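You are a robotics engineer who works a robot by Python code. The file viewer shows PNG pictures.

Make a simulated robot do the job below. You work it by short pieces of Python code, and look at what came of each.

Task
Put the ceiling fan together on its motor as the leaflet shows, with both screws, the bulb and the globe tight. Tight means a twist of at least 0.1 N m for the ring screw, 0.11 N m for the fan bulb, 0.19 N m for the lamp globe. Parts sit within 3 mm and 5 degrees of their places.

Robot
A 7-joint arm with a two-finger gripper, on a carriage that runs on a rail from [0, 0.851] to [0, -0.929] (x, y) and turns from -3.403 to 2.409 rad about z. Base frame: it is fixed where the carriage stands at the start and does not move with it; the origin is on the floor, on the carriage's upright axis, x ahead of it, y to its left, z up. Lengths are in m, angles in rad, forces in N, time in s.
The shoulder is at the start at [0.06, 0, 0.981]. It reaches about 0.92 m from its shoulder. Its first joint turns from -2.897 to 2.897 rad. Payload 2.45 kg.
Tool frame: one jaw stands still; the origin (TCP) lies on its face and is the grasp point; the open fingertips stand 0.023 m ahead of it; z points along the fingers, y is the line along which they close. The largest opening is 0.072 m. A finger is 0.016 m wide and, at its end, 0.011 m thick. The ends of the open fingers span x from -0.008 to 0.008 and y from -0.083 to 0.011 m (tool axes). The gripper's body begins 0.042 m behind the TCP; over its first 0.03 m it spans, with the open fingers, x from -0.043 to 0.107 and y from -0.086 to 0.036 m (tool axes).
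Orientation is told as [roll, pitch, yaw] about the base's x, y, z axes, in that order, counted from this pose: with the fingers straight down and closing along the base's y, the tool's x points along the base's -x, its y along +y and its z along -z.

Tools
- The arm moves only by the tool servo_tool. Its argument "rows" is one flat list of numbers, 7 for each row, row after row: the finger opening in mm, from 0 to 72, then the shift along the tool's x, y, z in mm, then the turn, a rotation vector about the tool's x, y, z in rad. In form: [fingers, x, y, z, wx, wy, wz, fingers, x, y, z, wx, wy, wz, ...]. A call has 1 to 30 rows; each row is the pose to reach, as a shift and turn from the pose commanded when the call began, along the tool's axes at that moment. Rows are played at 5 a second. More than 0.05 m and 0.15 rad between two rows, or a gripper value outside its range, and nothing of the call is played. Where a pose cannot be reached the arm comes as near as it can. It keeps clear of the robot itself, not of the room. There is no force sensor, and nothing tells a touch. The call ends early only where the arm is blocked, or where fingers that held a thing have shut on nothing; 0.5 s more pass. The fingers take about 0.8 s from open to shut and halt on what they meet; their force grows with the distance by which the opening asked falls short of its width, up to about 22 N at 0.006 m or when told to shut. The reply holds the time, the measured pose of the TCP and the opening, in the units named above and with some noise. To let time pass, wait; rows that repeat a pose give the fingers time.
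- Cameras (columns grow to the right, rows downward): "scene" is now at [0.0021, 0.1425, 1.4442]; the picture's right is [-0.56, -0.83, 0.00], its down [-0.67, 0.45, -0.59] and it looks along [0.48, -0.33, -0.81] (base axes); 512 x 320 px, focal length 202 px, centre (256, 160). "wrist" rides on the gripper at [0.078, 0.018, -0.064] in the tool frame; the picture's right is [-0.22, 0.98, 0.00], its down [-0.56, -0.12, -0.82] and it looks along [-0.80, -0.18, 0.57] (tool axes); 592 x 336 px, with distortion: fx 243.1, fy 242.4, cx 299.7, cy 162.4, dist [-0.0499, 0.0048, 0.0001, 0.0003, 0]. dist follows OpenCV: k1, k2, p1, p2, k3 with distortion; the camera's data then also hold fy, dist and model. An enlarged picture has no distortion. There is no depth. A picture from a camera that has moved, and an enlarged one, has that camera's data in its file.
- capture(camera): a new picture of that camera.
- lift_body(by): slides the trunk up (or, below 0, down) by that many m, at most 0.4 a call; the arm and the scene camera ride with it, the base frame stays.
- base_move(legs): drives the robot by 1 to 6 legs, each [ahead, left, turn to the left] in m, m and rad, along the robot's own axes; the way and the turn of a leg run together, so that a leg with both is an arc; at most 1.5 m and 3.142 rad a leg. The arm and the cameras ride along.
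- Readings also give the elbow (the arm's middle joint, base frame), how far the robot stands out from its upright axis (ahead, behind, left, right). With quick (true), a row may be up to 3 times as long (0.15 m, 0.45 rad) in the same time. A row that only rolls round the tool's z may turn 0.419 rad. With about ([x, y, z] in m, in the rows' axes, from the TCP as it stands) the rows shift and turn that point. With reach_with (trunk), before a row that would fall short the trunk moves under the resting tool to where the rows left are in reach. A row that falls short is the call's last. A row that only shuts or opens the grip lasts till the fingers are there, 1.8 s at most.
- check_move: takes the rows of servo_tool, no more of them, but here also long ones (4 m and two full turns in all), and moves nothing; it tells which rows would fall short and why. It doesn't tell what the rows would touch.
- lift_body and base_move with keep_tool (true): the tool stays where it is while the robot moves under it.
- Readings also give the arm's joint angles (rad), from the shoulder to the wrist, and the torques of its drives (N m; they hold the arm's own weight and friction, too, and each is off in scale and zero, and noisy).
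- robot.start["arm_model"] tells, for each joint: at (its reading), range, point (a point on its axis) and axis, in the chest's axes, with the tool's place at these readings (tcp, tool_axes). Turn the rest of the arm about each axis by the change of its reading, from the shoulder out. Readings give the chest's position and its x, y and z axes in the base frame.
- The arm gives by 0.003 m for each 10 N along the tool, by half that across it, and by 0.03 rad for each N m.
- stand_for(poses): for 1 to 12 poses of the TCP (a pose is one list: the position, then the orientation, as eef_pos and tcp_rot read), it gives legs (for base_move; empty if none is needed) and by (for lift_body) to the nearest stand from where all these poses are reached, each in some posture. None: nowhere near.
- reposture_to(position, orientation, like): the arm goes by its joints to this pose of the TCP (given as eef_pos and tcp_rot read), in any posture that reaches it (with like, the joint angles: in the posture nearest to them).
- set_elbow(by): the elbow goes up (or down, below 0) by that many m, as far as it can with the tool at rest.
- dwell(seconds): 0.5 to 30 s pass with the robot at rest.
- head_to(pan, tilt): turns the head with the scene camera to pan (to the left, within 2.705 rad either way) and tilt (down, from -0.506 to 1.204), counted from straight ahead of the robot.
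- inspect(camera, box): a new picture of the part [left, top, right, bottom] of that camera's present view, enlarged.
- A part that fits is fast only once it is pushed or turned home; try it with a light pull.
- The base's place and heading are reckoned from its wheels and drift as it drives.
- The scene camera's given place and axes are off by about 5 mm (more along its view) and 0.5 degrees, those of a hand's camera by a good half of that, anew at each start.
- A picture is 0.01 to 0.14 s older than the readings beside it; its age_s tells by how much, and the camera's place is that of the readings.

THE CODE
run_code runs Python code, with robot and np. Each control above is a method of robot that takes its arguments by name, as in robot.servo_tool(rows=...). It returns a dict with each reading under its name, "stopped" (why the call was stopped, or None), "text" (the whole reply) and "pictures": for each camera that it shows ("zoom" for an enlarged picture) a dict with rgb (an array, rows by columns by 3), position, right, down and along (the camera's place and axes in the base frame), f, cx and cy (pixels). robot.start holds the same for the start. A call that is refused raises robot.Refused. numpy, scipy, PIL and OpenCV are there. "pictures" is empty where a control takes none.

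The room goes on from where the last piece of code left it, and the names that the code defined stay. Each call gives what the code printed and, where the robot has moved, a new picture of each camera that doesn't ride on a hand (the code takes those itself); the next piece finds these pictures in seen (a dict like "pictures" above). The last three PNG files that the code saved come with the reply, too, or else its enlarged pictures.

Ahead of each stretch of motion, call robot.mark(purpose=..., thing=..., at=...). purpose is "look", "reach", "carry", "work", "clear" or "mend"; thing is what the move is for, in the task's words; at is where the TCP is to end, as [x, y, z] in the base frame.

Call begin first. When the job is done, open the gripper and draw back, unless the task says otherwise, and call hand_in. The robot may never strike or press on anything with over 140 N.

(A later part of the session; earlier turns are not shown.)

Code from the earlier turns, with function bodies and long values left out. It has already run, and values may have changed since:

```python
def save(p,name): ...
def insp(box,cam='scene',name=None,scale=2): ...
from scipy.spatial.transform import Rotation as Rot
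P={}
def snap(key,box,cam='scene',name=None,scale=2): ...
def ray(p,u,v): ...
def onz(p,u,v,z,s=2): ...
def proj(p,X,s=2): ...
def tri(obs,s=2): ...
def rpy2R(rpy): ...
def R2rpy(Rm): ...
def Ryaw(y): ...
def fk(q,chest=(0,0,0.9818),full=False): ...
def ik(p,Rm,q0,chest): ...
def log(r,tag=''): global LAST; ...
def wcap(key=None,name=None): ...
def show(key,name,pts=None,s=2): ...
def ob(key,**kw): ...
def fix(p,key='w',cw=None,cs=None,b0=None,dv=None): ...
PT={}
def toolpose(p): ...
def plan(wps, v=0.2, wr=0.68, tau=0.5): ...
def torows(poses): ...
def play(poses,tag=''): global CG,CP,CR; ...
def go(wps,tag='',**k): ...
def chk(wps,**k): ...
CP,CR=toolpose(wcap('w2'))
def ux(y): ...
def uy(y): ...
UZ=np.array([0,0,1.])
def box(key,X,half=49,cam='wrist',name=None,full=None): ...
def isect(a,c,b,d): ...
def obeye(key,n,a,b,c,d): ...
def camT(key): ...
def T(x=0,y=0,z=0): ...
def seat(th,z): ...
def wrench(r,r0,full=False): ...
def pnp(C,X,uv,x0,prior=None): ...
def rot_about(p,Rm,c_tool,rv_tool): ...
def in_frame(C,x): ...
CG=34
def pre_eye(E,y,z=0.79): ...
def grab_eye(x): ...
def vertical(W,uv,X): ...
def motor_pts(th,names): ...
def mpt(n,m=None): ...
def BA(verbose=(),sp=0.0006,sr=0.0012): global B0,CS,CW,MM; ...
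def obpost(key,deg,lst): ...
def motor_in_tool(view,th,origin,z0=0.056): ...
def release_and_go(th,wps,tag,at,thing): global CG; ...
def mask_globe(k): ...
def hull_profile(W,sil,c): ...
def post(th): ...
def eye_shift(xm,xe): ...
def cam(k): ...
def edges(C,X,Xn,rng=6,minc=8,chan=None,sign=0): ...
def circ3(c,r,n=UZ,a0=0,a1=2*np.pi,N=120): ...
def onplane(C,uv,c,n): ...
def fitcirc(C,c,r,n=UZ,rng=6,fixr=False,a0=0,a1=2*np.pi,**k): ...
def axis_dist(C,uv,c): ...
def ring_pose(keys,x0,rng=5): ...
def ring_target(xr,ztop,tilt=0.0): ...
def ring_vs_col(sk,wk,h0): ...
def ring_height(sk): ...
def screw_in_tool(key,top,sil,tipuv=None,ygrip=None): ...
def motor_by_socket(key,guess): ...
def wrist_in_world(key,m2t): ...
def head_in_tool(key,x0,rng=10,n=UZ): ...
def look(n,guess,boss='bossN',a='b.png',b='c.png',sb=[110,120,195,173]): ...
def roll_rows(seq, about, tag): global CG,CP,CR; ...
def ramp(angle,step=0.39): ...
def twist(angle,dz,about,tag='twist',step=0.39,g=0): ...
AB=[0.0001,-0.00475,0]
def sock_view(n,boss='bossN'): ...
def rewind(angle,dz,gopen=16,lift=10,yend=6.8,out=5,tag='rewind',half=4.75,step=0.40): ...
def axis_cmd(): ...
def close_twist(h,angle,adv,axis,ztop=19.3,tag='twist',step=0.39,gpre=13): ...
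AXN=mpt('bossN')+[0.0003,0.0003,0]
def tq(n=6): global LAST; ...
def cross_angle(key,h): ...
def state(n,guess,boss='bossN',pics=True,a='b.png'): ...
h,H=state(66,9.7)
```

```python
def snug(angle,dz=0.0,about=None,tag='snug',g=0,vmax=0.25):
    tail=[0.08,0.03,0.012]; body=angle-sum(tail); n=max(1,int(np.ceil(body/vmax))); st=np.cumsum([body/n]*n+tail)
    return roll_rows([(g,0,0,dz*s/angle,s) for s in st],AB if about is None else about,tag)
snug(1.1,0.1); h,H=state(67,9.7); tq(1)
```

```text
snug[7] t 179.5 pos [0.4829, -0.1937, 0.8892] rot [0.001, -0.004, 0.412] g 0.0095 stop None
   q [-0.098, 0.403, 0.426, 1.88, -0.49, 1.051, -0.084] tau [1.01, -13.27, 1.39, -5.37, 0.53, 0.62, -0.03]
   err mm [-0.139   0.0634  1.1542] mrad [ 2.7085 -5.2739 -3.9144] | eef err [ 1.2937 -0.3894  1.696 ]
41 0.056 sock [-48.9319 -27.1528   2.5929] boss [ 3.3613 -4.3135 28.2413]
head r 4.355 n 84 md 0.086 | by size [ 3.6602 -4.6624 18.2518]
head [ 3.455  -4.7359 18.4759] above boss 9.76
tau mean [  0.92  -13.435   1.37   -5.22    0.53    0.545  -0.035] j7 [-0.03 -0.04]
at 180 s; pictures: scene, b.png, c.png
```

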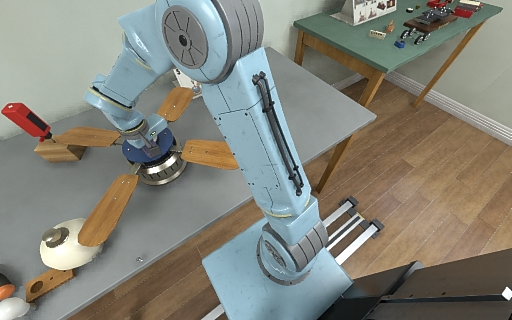

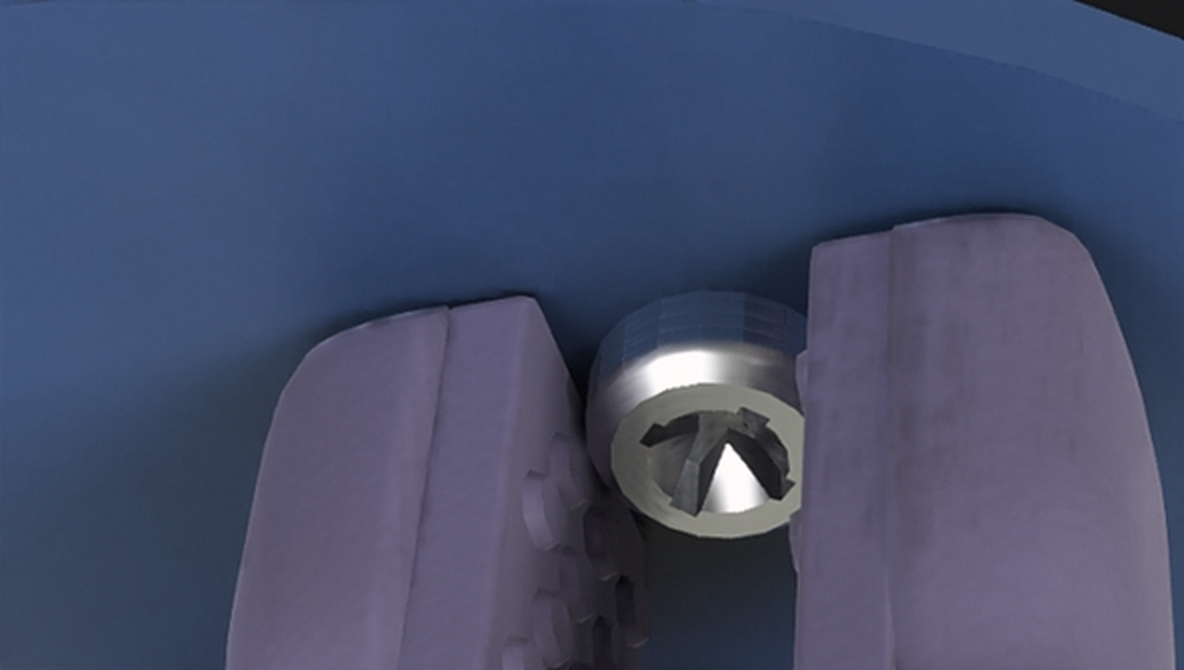

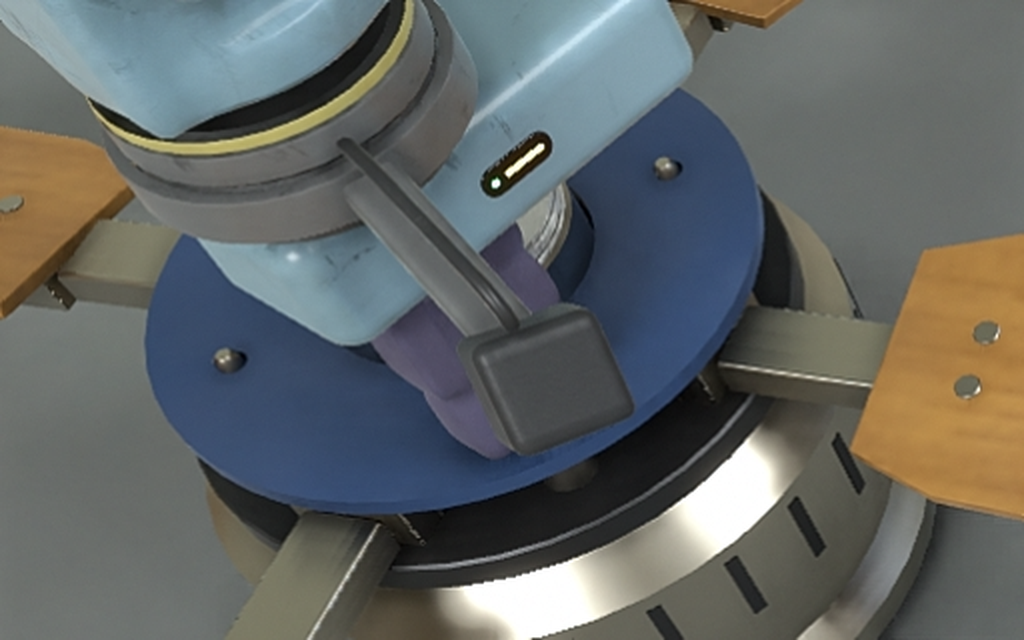

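```python
roll_rows([(15,0,0,0,0),(15,0,0.3,-0.8,0),(15,0,0.3,-0.8,0),(0,0,0.3,-0.8,0),(0,0,0,-0.8,0),(0,0,0,-0.8,0)],AB,'regrip')
h,H=state(68,9.7,a='a.png')
for i in range(5):
    roll_rows([(0,0,0,0,0.02),(0,0,0,0,0.04)],AB,'step')
    if LAST['joint torques'][6]>0.08: break
h,H=state(69,9.7); tq(3)
```

```text
regrip[6] t 181.8 pos [0.4827, -0.1937, 0.8892] rot [0.001, 0.001, 0.408] g 0.0095 stop None
   q [-0.099, 0.403, 0.424, 1.876, -0.492, 1.056, -0.082] tau [0.41, -13.62, 1.99, -6.37, 0.34, -0.2, -0.09]
   err mm [ 0.0654 -0.4022  0.2043] mrad [ 1.229  -1.1371 -8.6177] | eef err [ 1.0937 -0.3894  0.896 ]
42 0.143 sock [-48.1955 -26.7604   1.9495] boss [ 4.0917 -4.1748 27.8338]
head r 4.338 n 89 md 0.09 | by size [ 3.5721 -4.6567 18.1671]
head [ 4.1734 -4.4415 17.5117] above boss 10.32
step[2] t 182.5 pos [0.483, -0.1935, 0.8892] rot [-0.002, 0.001, 0.377] g 0.0095 stop None
   q [-0.108, 0.403, 0.415, 1.874, -0.492, 1.059, -0.051] tau [0.77, -14.86, 1.06, -7.64, 0.25, -0.32, -0.07]
   err mm [-0.4377  0.0644 -0.8927] mrad [-3.4351 -1.9316  0.251 ] | eef err [ 1.2169 -0.2591  0.896 ]
step[2] t 183.3 pos [0.4834, -0.1936, 0.8892] rot [0.003, -0.003, 0.333] g 0.0095 stop None
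   q [-0.11, 0.401, 0.408, 1.876, -0.48, 1.054, -0.017] tau [0.57, -14.7, 1.07, -7.55, -0.02, 0.07, -0.16]
   err mm [ 0.617  -0.5503  1.542 ] mrad [ 2.6243 -1.5306 -3.0242] | eef err [ 1.4374 -0.4216  0.896 ]
step[2] t 184.0 pos [0.4818, -0.1935, 0.889] rot [0.004, 0.002, 0.299] g 0.0095 stop None
   q [-0.117, 0.401, 0.4, 1.874, -0.476, 1.056, 0.014] tau [0.91, -15.35, 0.86, -6.77, 0.12, 0.1, -0.06]
   err mm [-0.4581 -0.4132  0.1406] mrad [1.9859 0.8429 2.3575] | eef err [-0.3444 -0.377   0.696 ]
step[2] t 184.8 pos [0.4821, -0.1934, 0.889] rot [0.001, -0.001, 0.26] g 0.0095 stop None
   q [-0.126, 0.401, 0.389, 1.873, -0.473, 1.054, 0.051] tau [1.44, -14.18, 0.67, -5.75, 0.17, 0.11, -0.04]
   err mm [ 0.0273 -0.5352 -0.4599] mrad [ 1.456  -0.498   1.9325] | eef err [-0.2282 -0.325   0.696 ]
step[2] t 185.5 pos [0.4822, -0.1934, 0.889] rot [-0.001, -0.003, 0.219] g 0.0095 stop None
   q [-0.133, 0.4, 0.38, 1.874, -0.469, 1.052, 0.087] tau [0.58, -15.33, 1.12, -6.49, 0.14, 0.28, -0.04]
   err mm [-0.3254 -0.6143  0.6365] mrad [ 1.3758 -1.755   2.8924] | eef err [-0.3139 -0.3656  0.696 ]
42 0.064 sock [-54.4307 -16.9095   3.5044] boss [ 1.1787 -4.5218 29.3539]
head r 4.316 n 106 md 0.02 | by size [ 0.3843 -4.7842 20.1258]
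head [ 1.16   -4.5166 19.2952] above boss 10.06
tau mean [  0.945  -15.23     1.0475  -6.845    0.05     0.17    -0.0975] j7 [-0.04 -0.05 -0.15 -0.15]
at 188 s; pictures: scene, a.png, b.png, c.png
```

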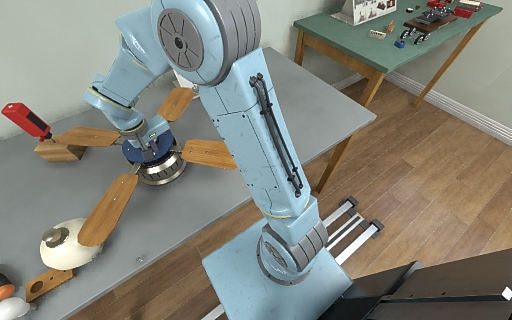

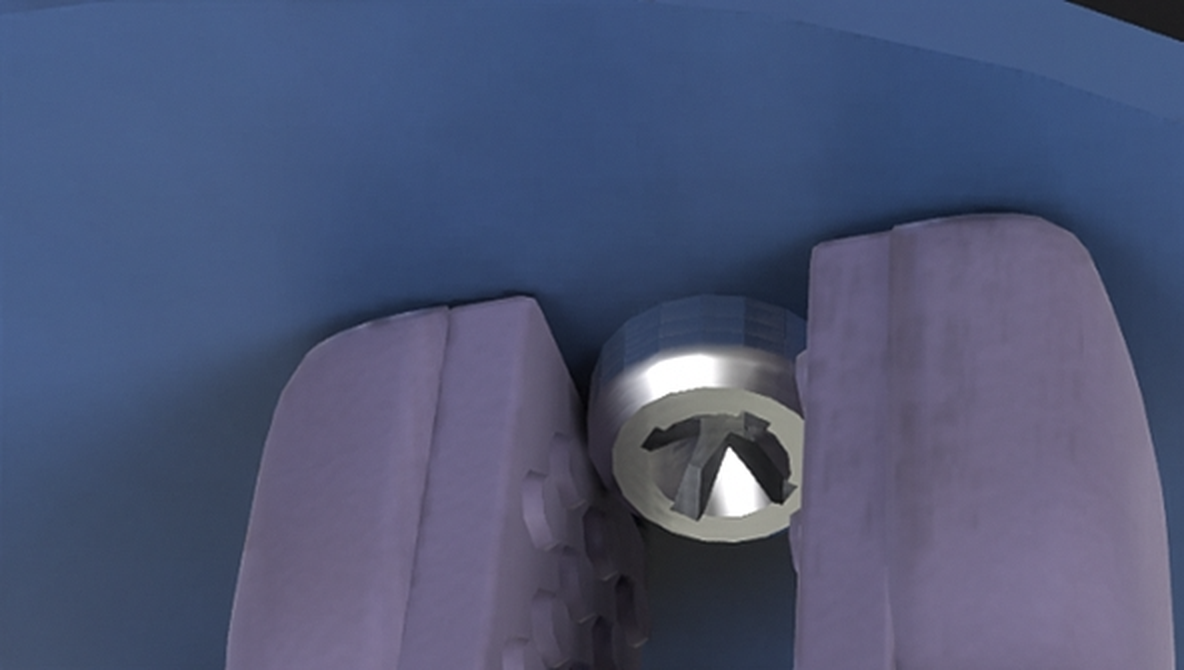

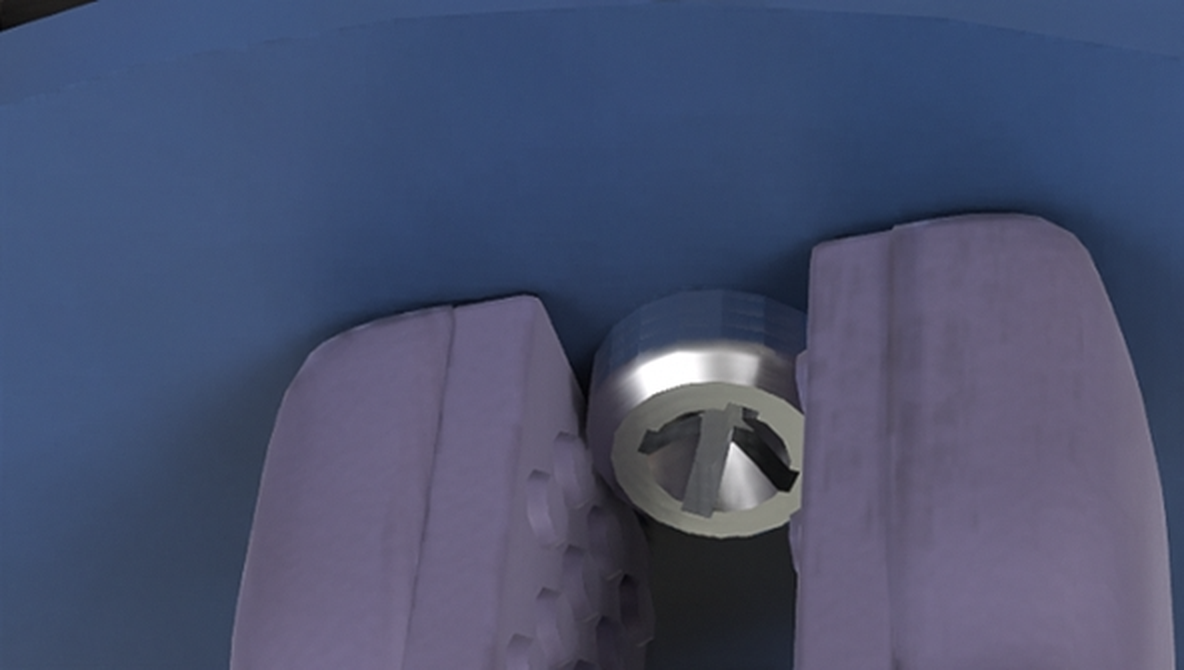

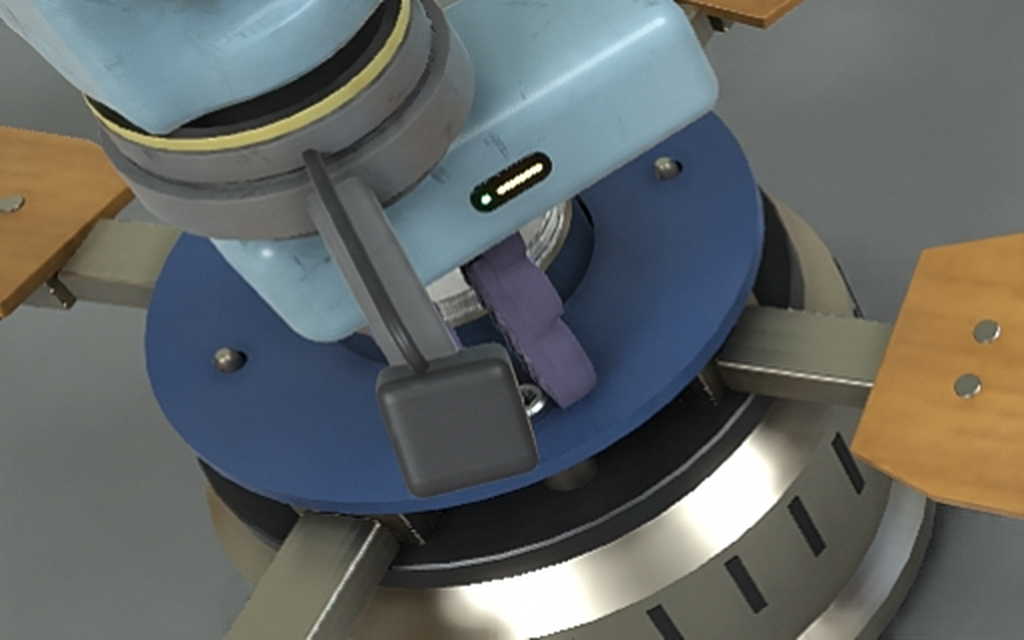

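```python
snap('s69_b',[70,170,170,275],'scene','a.png'); snap('s69_t',[70,210,155,268],'scene','b.png')
```

```text
at 188 s; pictures: a.png, b.png
```

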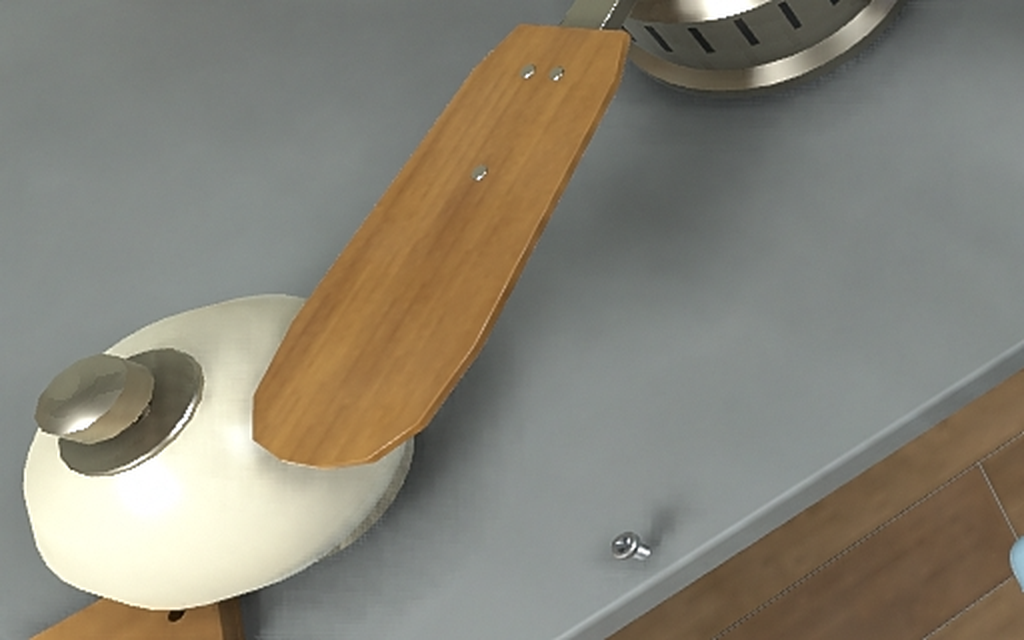

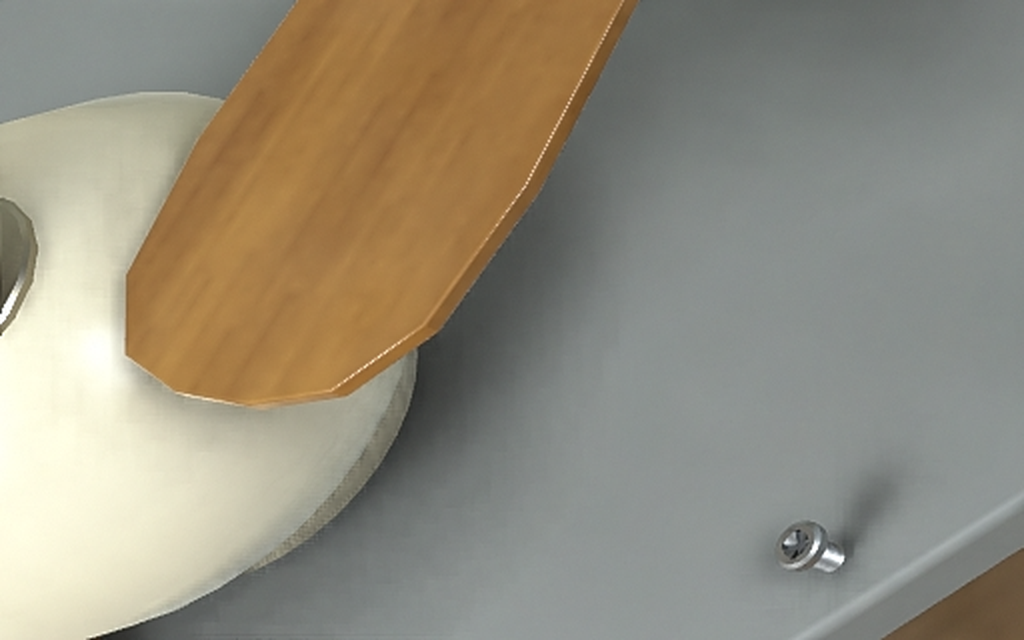

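```python
S=fix(P['s69_t'],'s'); S2=PT['sc2'].copy(); S2[2]=0.7592; print(onz(S,794,543,0.7592),S2)
for z in (0.852,0.860):
    BE=np.array([onz(S,*uv,z) for uv in [(620,0),(525,187),(427,325),(332,392),(255,406)]]); d=BE-S2; print(z,np.round(1000*np.linalg.norm(d[:,:2],axis=1),1),np.degrees(np.arctan2(d[:,1],d[:,0])))
print('flange',[axis_dist(fix(P['s32_m'],'s'),uv,np.array([0.5105,-0.251,0])) for uv in [(398,108),(648,82),(400,40)]])
S32=fix(P['s32_m'],'s'); tp,tR=toolpose(P['w32']); St=in_frame(S32,np.r_[tp,Rot.from_matrix(tR).as_rotvec()])
def onx(C,uv,x): o,d=ray(C,uv[0]/2,uv[1]/2); return 1000*(o+d*(x-o[0])/d[0])
print('motor box',[onx(St,uv,-0.043) for uv in [(680,87),(714,160),(678,228),(640,158)]])
for tilt in (0,6,8):
    Rt=Ryaw(np.radians(28))@Rot.from_rotvec([0,-np.radians(tilt),0]).as_matrix(); print(tilt,Rt[:,2],ik(S2-Rt@[0,-0.005,0.018],Rt,[-0.8,0.4,0.4,2.1,-0.4,0.7,0.5],(0,-0.378,0.882)))
```

```text
[ 0.2651 -0.0381  0.7592] [ 0.2652 -0.0381  0.7592]
0.852 [103.1  65.2  50.4  58.4  72.5] [-18.1765  -3.4447  23.4617  42.1988  46.8876]
0.86 [98.5 60.2 44.4 52.2 66.1] [-20.7306  -6.7511  21.8367  42.7193  47.6741]
flange [(np.float64(34.01), np.float64(0.964)), (np.float64(33.51), np.float64(0.9399)), (np.float64(23.91), np.float64(0.9844))]
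motor box [array([-43.    ,  14.6732, -81.8577]), array([-43.    ,  15.4883, -49.5521]), array([-43.    , -14.0578, -48.3857]), array([-43.    , -15.7528, -80.7511])]
0 [ 0.  0. -1.] (array([-0.9868,  0.4634,  0.0639,  2.1967, -0.2044,  0.5599,  0.467 ]), np.float64(4.968138133293643e-06))
6 [ 0.0923  0.0491 -0.9945] (array([-1.0314,  0.4391,  0.0434,  2.2548, -0.3201,  0.4259,  0.6686]), np.float64(7.905004195081094e-06))
8 [ 0.1229  0.0653 -0.9903] (array([-1.0516,  0.4324,  0.0309,  2.2738, -0.3782,  0.3834,  0.755 ]), np.float64(1.260814315097468e-05))
at 188 s; pictures: none, as the robot has not moved
```

```python
robot.mark(purpose='clear',thing='ring screw',at=(CP+0.035*UZ).tolist())
play([(CP,CR,16)],'open')
R2_=Ryaw(np.radians(25))@Rot.from_rotvec([0,-np.radians(6),0]).as_matrix()
pre=S2-R2_@[0,-0.0100,0.036]
robot.mark(purpose='reach',thing='ring screw',at=(S2-R2_@[0,-0.0055,0.0187]).tolist())
wp=[(T(0,1.3,-3),None,16,0.03),(T(2,1.5,-42),None,16,0.12),(pre-0.135*R2_[:,2]-0.008*ux(0.44),R2_,26),(pre-0.03*R2_[:,2],None,26,0.12),(pre,None,26,0.05)]
if 'every row' in chk(wp):
    go(wp,'presc2',v=0.2,tau=0.4); r0=LAST
    wcap('w70','a.png'); box('w70_s',S2-0.006*UZ,49.5,name='b.png'); snap('s70_t',[60,200,180,290],'scene','c.png')
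```

```text
open[1] t 188.2 pos [0.4821, -0.193, 0.889] rot [0.001, -0.003, 0.217] g 0.0158 stop None
   q [-0.133, 0.4, 0.38, 1.874, -0.468, 1.052, 0.087] tau [1.53, -14.93, 0.56, -6.89, -0.19, 0.08, -0.15]
   err mm [-0.4205 -0.1546  0.6428] mrad [ 2.3871 -1.8383  1.5783] | eef err [-0.4139  0.0344  0.696 ]
20 rows; every row is in reach
presc2[19] t 192.4 pos [0.2565, -0.0303, 0.7938] rot [0.0, -0.103, 0.433] g 0.0268 stop None
   q [-0.744, 0.438, 0.435, 2.231, -0.688, 0.567, 1.025] tau [1.09, -13.79, 0.5, -4.48, -0.1, -0.01, -0.06]
   err mm [-1.4775  0.8237 -1.5927] mrad [-0.4393  0.2352 -4.1528] | eef err [-1.0208  0.3762 -1.2028]
at 192 s; pictures: scene, a.png, b.png, c.png
```

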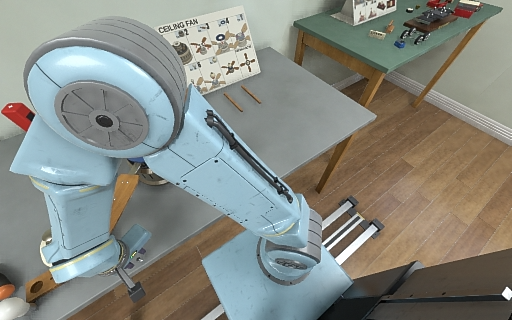

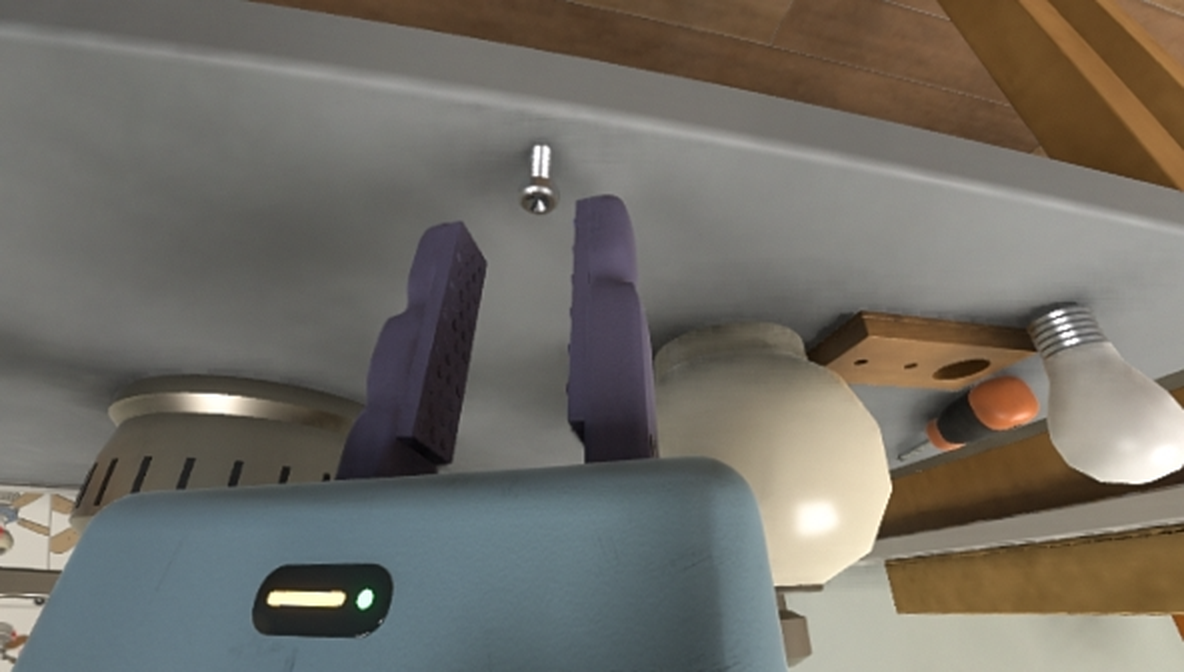

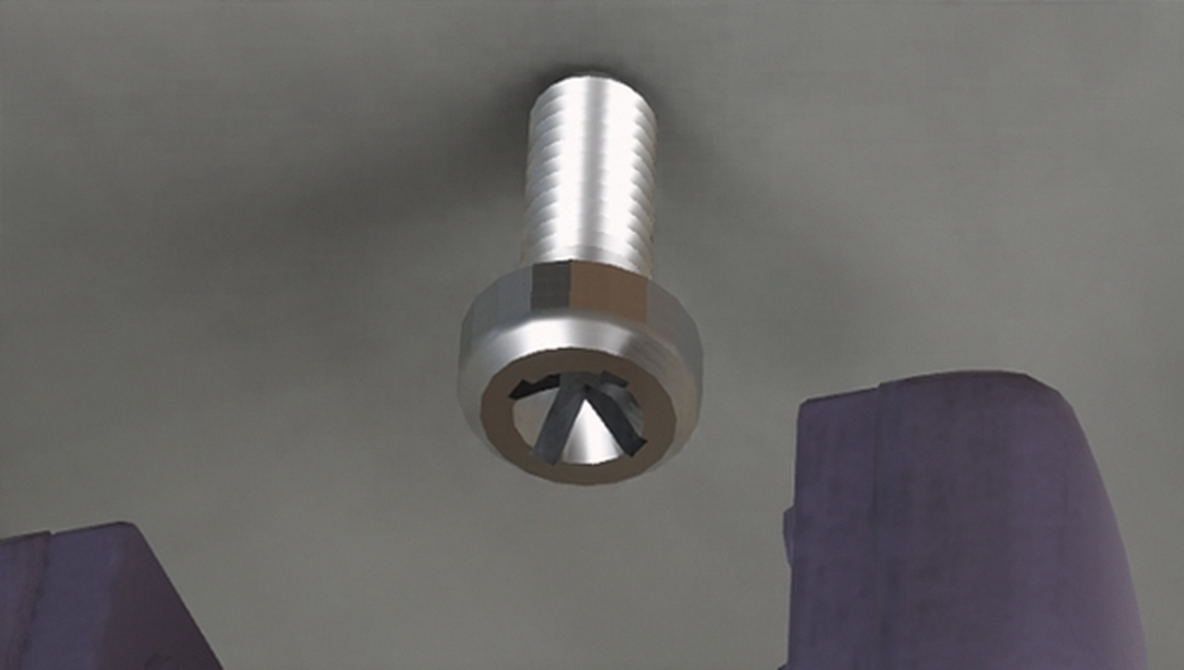

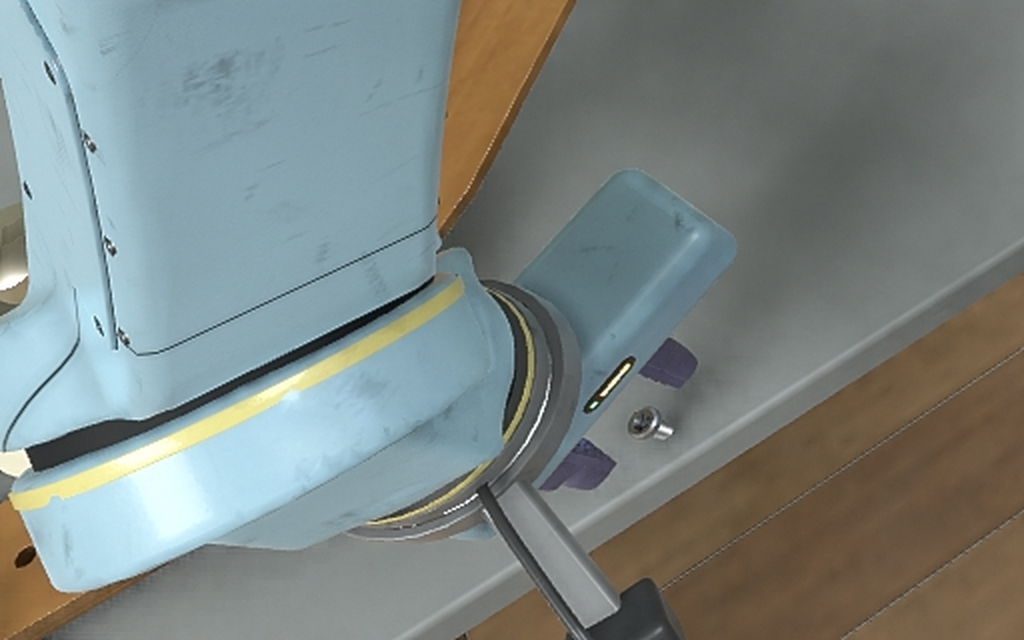

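```python
snap('w70_b',[470,145,592,250],'wrist','a.png'); snap('w70_g',[320,150,460,336],'wrist','c.png')
nv=CR.T@(-UZ); C=camT('w70_s'); c,h=head_in_tool('w70_s',onz(C,578,417,0.035),rng=4,n=nv); print(1000*c)
h=(c+h)/2*1000
go([(T(h[0]*0.5,(h[1]+7.8)*0.4,10),None,21,0.03),(T(h[0]*0.6,h[1]+7.9,h[2]-18.5),None,19,0.018)],'dsc2',tau=0.3); print(wrench(LAST,r0))
wcap('w71'); snap('w71_s',[220,80,319,136],'wrist','b.png'); head_in_tool('w71_s',np.array([0,-0.0075,0.0186]),rng=14,n=nv)
```

```text
head r 4.356 n 120 md 0.013 | by size [ -0.2656 -11.5687  34.6566]
[ -0.5504 -11.6906  35.0114]
dsc2[6] t 194.1 pos [0.2607, -0.0328, 0.7783] rot [0.0, -0.103, 0.433] g 0.0182 stop None
   q [-0.757, 0.466, 0.401, 2.243, -0.712, 0.518, 1.058] tau [0.98, -14.24, 0.84, -4.43, -0.07, -0.04, -0.05]
   err mm [0.3323 0.5956 0.1974] mrad [-0.7116  0.5135 -2.5925] | eef err [-0.1651  0.4319 -0.4839]
[-0.6463  0.0553  0.9438]
head r 3.935 n 31 md 0.104 | by size [ -6.6629 -10.2219  26.936 ]
at 194 s; pictures: scene, a.png, c.png, b.png
```

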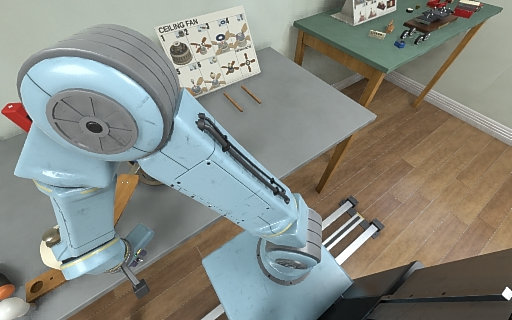

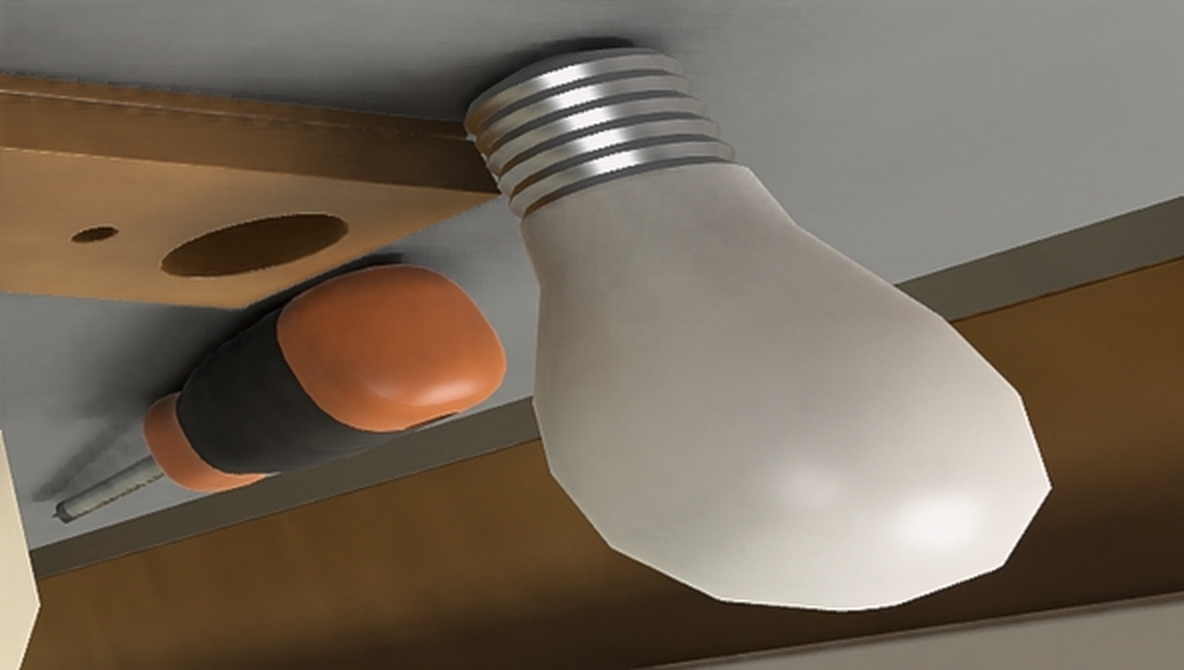

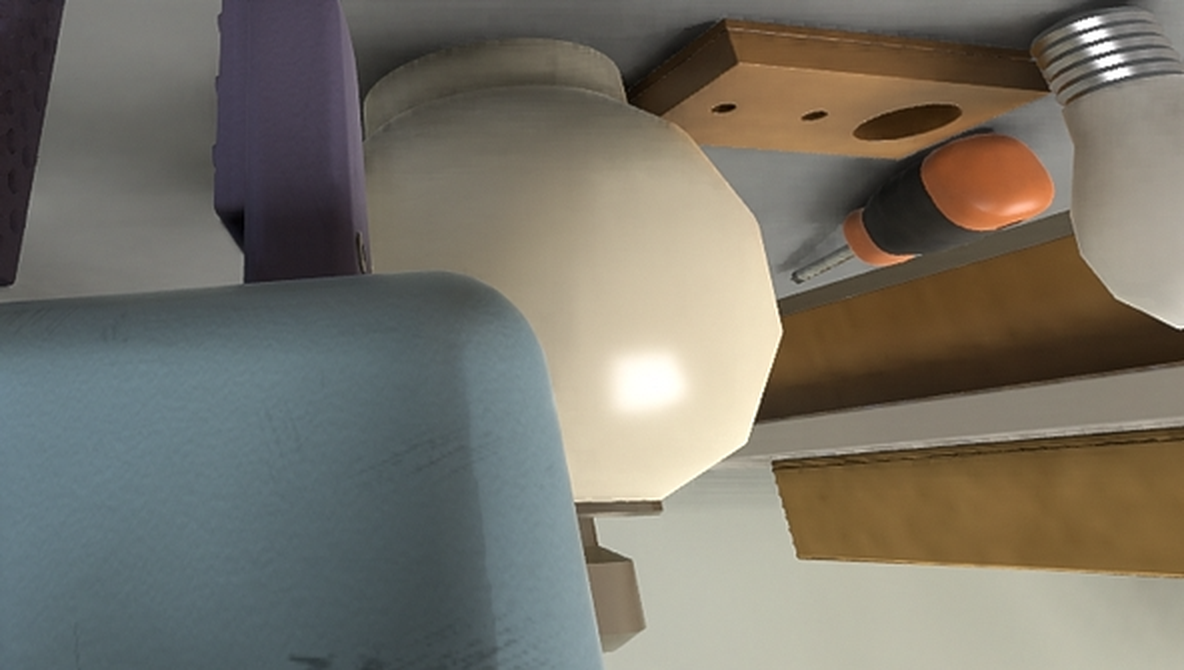

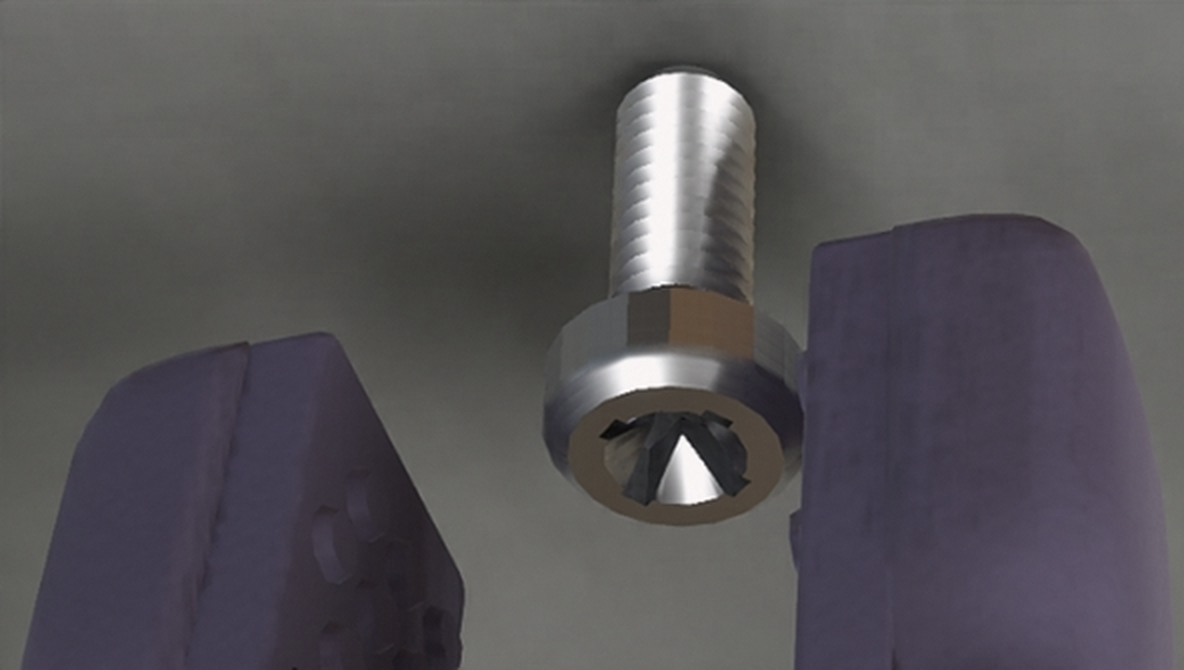

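```python
import inspect
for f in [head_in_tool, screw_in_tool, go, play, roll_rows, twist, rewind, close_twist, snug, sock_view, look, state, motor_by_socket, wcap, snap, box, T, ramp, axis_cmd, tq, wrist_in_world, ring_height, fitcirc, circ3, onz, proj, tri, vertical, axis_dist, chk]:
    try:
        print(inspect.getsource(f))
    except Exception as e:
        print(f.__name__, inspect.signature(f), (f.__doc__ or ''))
print(CP, R2rpy(CR), CG)
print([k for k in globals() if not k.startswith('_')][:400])
```

```text
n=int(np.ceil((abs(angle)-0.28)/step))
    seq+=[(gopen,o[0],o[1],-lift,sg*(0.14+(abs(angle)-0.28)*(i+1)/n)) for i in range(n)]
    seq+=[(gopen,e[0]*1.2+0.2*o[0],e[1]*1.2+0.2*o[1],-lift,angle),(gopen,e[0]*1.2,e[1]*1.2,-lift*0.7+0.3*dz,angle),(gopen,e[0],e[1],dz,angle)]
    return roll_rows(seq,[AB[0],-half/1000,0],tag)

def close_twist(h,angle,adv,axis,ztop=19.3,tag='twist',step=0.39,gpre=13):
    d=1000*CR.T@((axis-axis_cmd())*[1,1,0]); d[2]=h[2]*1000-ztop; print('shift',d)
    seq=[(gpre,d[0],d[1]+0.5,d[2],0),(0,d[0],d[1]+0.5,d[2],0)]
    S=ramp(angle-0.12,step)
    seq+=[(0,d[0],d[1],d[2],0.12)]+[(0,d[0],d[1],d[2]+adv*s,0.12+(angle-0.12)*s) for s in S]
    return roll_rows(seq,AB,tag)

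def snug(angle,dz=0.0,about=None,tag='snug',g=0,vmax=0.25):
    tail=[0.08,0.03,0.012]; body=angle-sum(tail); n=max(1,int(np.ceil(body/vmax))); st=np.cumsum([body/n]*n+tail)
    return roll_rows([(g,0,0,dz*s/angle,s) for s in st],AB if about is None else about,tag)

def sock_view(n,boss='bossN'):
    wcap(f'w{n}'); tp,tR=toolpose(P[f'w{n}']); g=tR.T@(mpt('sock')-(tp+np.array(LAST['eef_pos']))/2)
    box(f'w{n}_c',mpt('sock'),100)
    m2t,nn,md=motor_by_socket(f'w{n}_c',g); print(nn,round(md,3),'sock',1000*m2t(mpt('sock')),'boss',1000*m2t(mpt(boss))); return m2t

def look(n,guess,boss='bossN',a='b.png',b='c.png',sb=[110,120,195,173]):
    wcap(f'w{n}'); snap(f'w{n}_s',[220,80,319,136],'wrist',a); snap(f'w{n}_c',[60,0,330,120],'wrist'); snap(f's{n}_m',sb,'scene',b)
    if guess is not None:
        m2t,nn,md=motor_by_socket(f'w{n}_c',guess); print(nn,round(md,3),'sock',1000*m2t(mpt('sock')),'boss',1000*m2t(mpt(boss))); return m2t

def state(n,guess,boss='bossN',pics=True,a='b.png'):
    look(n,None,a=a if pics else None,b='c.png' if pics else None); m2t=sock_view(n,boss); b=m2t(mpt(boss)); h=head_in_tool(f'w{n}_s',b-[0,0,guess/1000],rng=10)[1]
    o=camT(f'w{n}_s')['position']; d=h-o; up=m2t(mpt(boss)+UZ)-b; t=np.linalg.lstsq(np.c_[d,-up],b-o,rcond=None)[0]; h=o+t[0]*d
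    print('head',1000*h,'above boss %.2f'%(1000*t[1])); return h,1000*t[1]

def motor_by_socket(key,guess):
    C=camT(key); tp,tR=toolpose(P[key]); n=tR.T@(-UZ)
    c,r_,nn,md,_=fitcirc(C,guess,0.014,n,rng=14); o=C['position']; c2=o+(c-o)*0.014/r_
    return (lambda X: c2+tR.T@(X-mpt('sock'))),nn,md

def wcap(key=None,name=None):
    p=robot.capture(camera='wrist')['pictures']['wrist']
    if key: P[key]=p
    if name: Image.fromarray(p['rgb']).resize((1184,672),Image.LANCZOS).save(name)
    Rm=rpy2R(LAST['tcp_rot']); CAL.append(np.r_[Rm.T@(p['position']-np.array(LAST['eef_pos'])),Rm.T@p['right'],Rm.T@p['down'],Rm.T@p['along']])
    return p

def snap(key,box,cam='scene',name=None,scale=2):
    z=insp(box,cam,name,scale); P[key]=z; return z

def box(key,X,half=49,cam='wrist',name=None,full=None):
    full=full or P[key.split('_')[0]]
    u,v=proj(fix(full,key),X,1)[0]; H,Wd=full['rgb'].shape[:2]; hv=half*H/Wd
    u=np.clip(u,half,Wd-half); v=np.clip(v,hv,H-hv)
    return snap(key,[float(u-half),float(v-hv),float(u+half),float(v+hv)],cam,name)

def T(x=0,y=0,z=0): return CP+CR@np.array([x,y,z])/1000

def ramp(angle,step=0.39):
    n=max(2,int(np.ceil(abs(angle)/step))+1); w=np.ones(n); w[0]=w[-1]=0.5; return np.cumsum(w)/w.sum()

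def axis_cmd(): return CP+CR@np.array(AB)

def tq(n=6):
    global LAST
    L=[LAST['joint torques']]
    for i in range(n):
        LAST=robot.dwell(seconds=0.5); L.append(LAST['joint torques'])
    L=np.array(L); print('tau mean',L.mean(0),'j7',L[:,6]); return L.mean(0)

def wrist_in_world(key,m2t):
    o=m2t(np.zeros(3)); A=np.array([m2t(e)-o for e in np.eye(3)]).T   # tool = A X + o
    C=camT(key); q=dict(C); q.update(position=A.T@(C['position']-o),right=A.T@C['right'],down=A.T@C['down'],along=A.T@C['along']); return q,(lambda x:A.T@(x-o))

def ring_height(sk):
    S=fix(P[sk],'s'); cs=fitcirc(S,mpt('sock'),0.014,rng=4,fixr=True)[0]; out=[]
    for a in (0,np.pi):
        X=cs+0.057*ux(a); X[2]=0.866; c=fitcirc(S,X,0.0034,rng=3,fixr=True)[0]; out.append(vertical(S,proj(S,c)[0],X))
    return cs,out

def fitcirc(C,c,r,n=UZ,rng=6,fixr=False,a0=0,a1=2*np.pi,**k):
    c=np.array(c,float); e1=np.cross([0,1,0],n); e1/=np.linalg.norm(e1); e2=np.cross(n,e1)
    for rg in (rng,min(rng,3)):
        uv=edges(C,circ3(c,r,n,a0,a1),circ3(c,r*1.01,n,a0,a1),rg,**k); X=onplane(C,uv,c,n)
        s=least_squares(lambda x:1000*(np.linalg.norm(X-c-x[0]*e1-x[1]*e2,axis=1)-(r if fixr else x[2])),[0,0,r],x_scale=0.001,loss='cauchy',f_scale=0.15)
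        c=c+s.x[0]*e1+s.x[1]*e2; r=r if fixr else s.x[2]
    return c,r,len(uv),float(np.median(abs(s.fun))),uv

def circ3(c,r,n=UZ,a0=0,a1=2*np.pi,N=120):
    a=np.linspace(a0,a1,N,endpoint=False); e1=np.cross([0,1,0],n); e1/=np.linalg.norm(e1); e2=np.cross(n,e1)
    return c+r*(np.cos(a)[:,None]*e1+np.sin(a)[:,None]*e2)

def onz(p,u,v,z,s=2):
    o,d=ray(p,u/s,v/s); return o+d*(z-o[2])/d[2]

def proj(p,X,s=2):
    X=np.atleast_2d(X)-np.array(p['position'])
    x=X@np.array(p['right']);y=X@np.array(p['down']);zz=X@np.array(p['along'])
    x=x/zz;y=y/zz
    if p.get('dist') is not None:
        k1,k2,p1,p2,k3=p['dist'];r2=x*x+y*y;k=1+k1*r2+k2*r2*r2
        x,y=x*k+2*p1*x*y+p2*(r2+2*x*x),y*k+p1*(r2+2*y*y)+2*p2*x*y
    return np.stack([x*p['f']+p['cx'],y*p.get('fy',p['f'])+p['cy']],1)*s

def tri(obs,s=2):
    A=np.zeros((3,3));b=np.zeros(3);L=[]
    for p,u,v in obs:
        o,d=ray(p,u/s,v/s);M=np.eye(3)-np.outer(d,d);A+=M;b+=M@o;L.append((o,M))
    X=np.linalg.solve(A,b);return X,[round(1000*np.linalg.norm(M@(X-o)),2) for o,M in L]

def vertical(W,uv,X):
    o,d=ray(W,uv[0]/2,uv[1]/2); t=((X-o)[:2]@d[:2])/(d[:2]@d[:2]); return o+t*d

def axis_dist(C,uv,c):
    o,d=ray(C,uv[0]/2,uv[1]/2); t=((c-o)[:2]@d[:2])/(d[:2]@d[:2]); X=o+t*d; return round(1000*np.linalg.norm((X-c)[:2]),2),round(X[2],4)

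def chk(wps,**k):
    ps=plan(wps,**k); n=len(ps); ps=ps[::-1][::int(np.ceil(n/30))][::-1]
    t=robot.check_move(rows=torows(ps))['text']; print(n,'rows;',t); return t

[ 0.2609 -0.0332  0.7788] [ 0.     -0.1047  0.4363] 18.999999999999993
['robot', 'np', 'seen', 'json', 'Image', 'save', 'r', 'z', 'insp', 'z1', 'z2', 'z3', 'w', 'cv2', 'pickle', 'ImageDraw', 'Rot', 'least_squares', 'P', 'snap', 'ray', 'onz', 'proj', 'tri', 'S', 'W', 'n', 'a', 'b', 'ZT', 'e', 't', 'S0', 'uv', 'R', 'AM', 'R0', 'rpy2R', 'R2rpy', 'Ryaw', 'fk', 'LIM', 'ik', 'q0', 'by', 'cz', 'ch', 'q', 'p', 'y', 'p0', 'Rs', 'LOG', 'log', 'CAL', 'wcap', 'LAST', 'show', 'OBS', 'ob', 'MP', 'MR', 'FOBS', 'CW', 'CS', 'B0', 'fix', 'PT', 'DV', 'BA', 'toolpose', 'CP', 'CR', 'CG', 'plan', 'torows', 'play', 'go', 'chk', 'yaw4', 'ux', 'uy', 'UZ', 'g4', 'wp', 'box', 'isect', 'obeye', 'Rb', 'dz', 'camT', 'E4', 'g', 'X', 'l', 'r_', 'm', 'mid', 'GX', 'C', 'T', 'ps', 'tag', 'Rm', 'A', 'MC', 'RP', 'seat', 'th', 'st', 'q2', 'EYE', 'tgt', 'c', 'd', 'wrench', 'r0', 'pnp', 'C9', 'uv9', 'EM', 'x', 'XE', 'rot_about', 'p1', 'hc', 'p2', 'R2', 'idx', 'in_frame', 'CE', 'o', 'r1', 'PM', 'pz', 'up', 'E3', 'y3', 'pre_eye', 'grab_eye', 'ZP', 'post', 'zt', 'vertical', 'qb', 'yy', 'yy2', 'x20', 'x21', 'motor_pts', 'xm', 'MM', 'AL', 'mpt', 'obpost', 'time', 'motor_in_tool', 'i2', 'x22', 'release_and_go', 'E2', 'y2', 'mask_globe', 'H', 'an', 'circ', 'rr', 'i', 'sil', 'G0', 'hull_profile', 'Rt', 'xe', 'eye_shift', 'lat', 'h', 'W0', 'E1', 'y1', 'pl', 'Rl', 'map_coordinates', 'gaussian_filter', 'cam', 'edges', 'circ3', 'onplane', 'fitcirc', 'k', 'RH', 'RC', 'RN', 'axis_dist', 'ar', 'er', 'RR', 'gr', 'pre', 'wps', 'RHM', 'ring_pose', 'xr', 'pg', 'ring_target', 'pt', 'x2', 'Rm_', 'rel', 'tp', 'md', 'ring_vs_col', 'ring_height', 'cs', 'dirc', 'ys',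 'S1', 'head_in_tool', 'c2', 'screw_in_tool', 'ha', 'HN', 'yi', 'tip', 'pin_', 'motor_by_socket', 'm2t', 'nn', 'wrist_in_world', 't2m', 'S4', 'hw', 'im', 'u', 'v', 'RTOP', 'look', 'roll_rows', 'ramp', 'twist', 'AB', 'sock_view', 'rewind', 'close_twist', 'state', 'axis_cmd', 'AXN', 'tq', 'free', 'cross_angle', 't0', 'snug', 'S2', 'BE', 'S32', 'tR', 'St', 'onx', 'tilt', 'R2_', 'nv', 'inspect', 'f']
at 194 s; pictures: none, as the robot has not moved
```

```python
wcap('w72','a.png'); snap('w72_s',[220,80,319,136],'wrist','b.png')
try:
    print(head_in_tool('w72_s',onz(camT('w72_s'),675,457,0.019),rng=4,n=nv))
except Exception as e: print(e)
print(LAST['text'])
```

```text
head r 4.305 n 118 md 0.014 | by size [ 1.3449 -6.2712 19.6754]
(array([ 0.002, -0.006,  0.019]), array([ 0.0013, -0.0063,  0.0197]))
time: 194.1
eef_pos: [0.2607, -0.0328, 0.7783]
tcp_rot: [0.0, -0.103, 0.433]
grip_width: 0.0182
joint angles: [-0.757, 0.466, 0.401, 2.243, -0.712, 0.518, 1.058]
joint torques: [0.98, -14.24, 0.84, -4.43, -0.07, -0.04, -0.05]
elbow: [0.209, -0.2213, 1.2284]
joints allow a turn about the tool's z of: [3.491, -4.363]
trunk travel left (down, up): [-0.364, 0.226]
robot x, y, heading: [0.0015, -0.3738, -0.006]
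stands out: [0.307, 0.228, 1.441, 0.762]
chest position: [-0.0002, -0.3791, 0.8823]
chest axes: [[0.9999, -0.0125, 0.0], [0.0125, 0.9999, 0.0], [0.0, 0.0, 1.0]]
head pan, tilt: [-0.595, 0.946]
at 194 s; pictures: a.png, b.png
```

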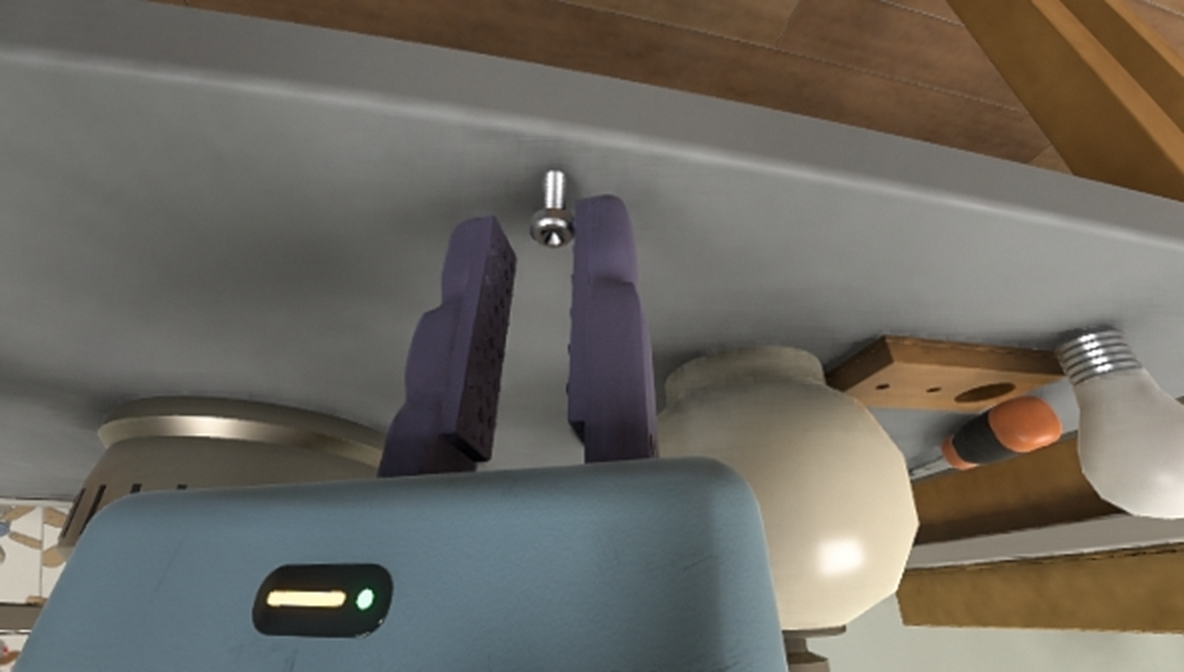

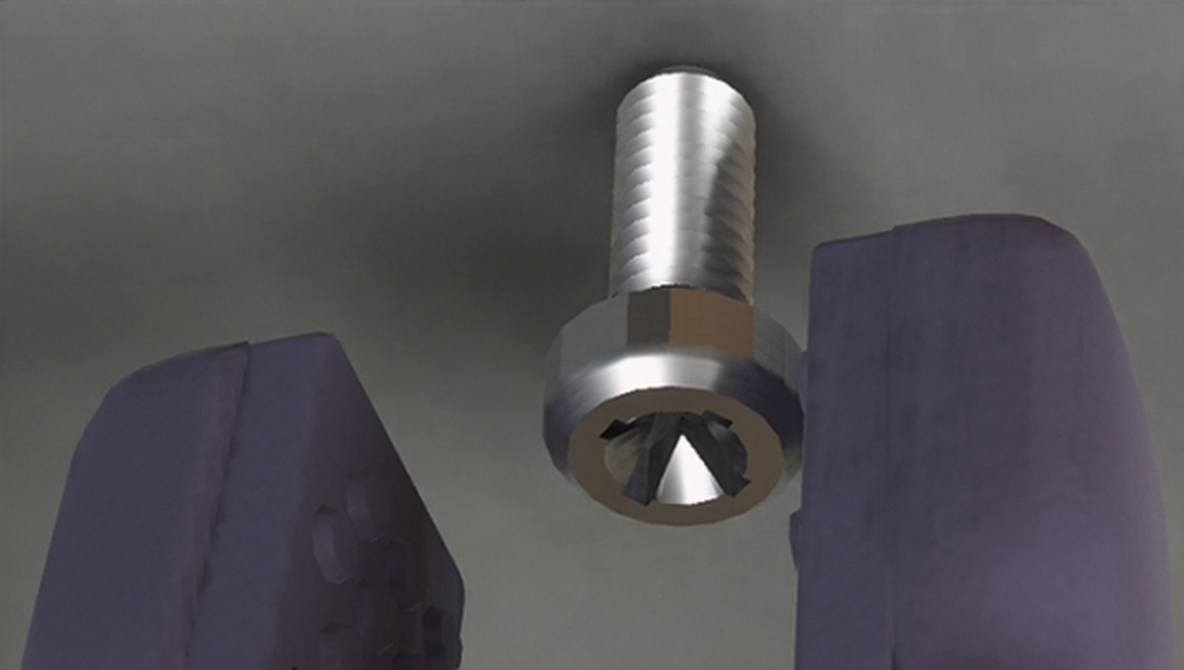

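```python
p=T(1.2,-0.3,1.2)
robot.mark(purpose='reach',thing='ring screw',at=p.tolist())
r=play([(p,CR,16),(p,CR,13),(p,CR,0),(p,CR,0)],'grip s2')
wcap('w73'); snap('w73_s',[220,80,319,136],'wrist','b.png')
```

```text
grip s2[4] t 195.3 pos [0.2611, -0.0344, 0.7773] rot [0.0, -0.103, 0.433] g 0.0093 stop None
   q [-0.761, 0.466, 0.398, 2.248, -0.714, 0.513, 1.063] tau [1.09, -14.06, 1.01, -4.98, 0.0, 0.07, -0.1]
   err mm [ 0.6311 -0.7697  1.0722] mrad [-1.7071 -0.3818 -2.9796] | eef err [ 1.076  -0.4449 -0.165 ]
at 195 s; pictures: scene, b.png
```

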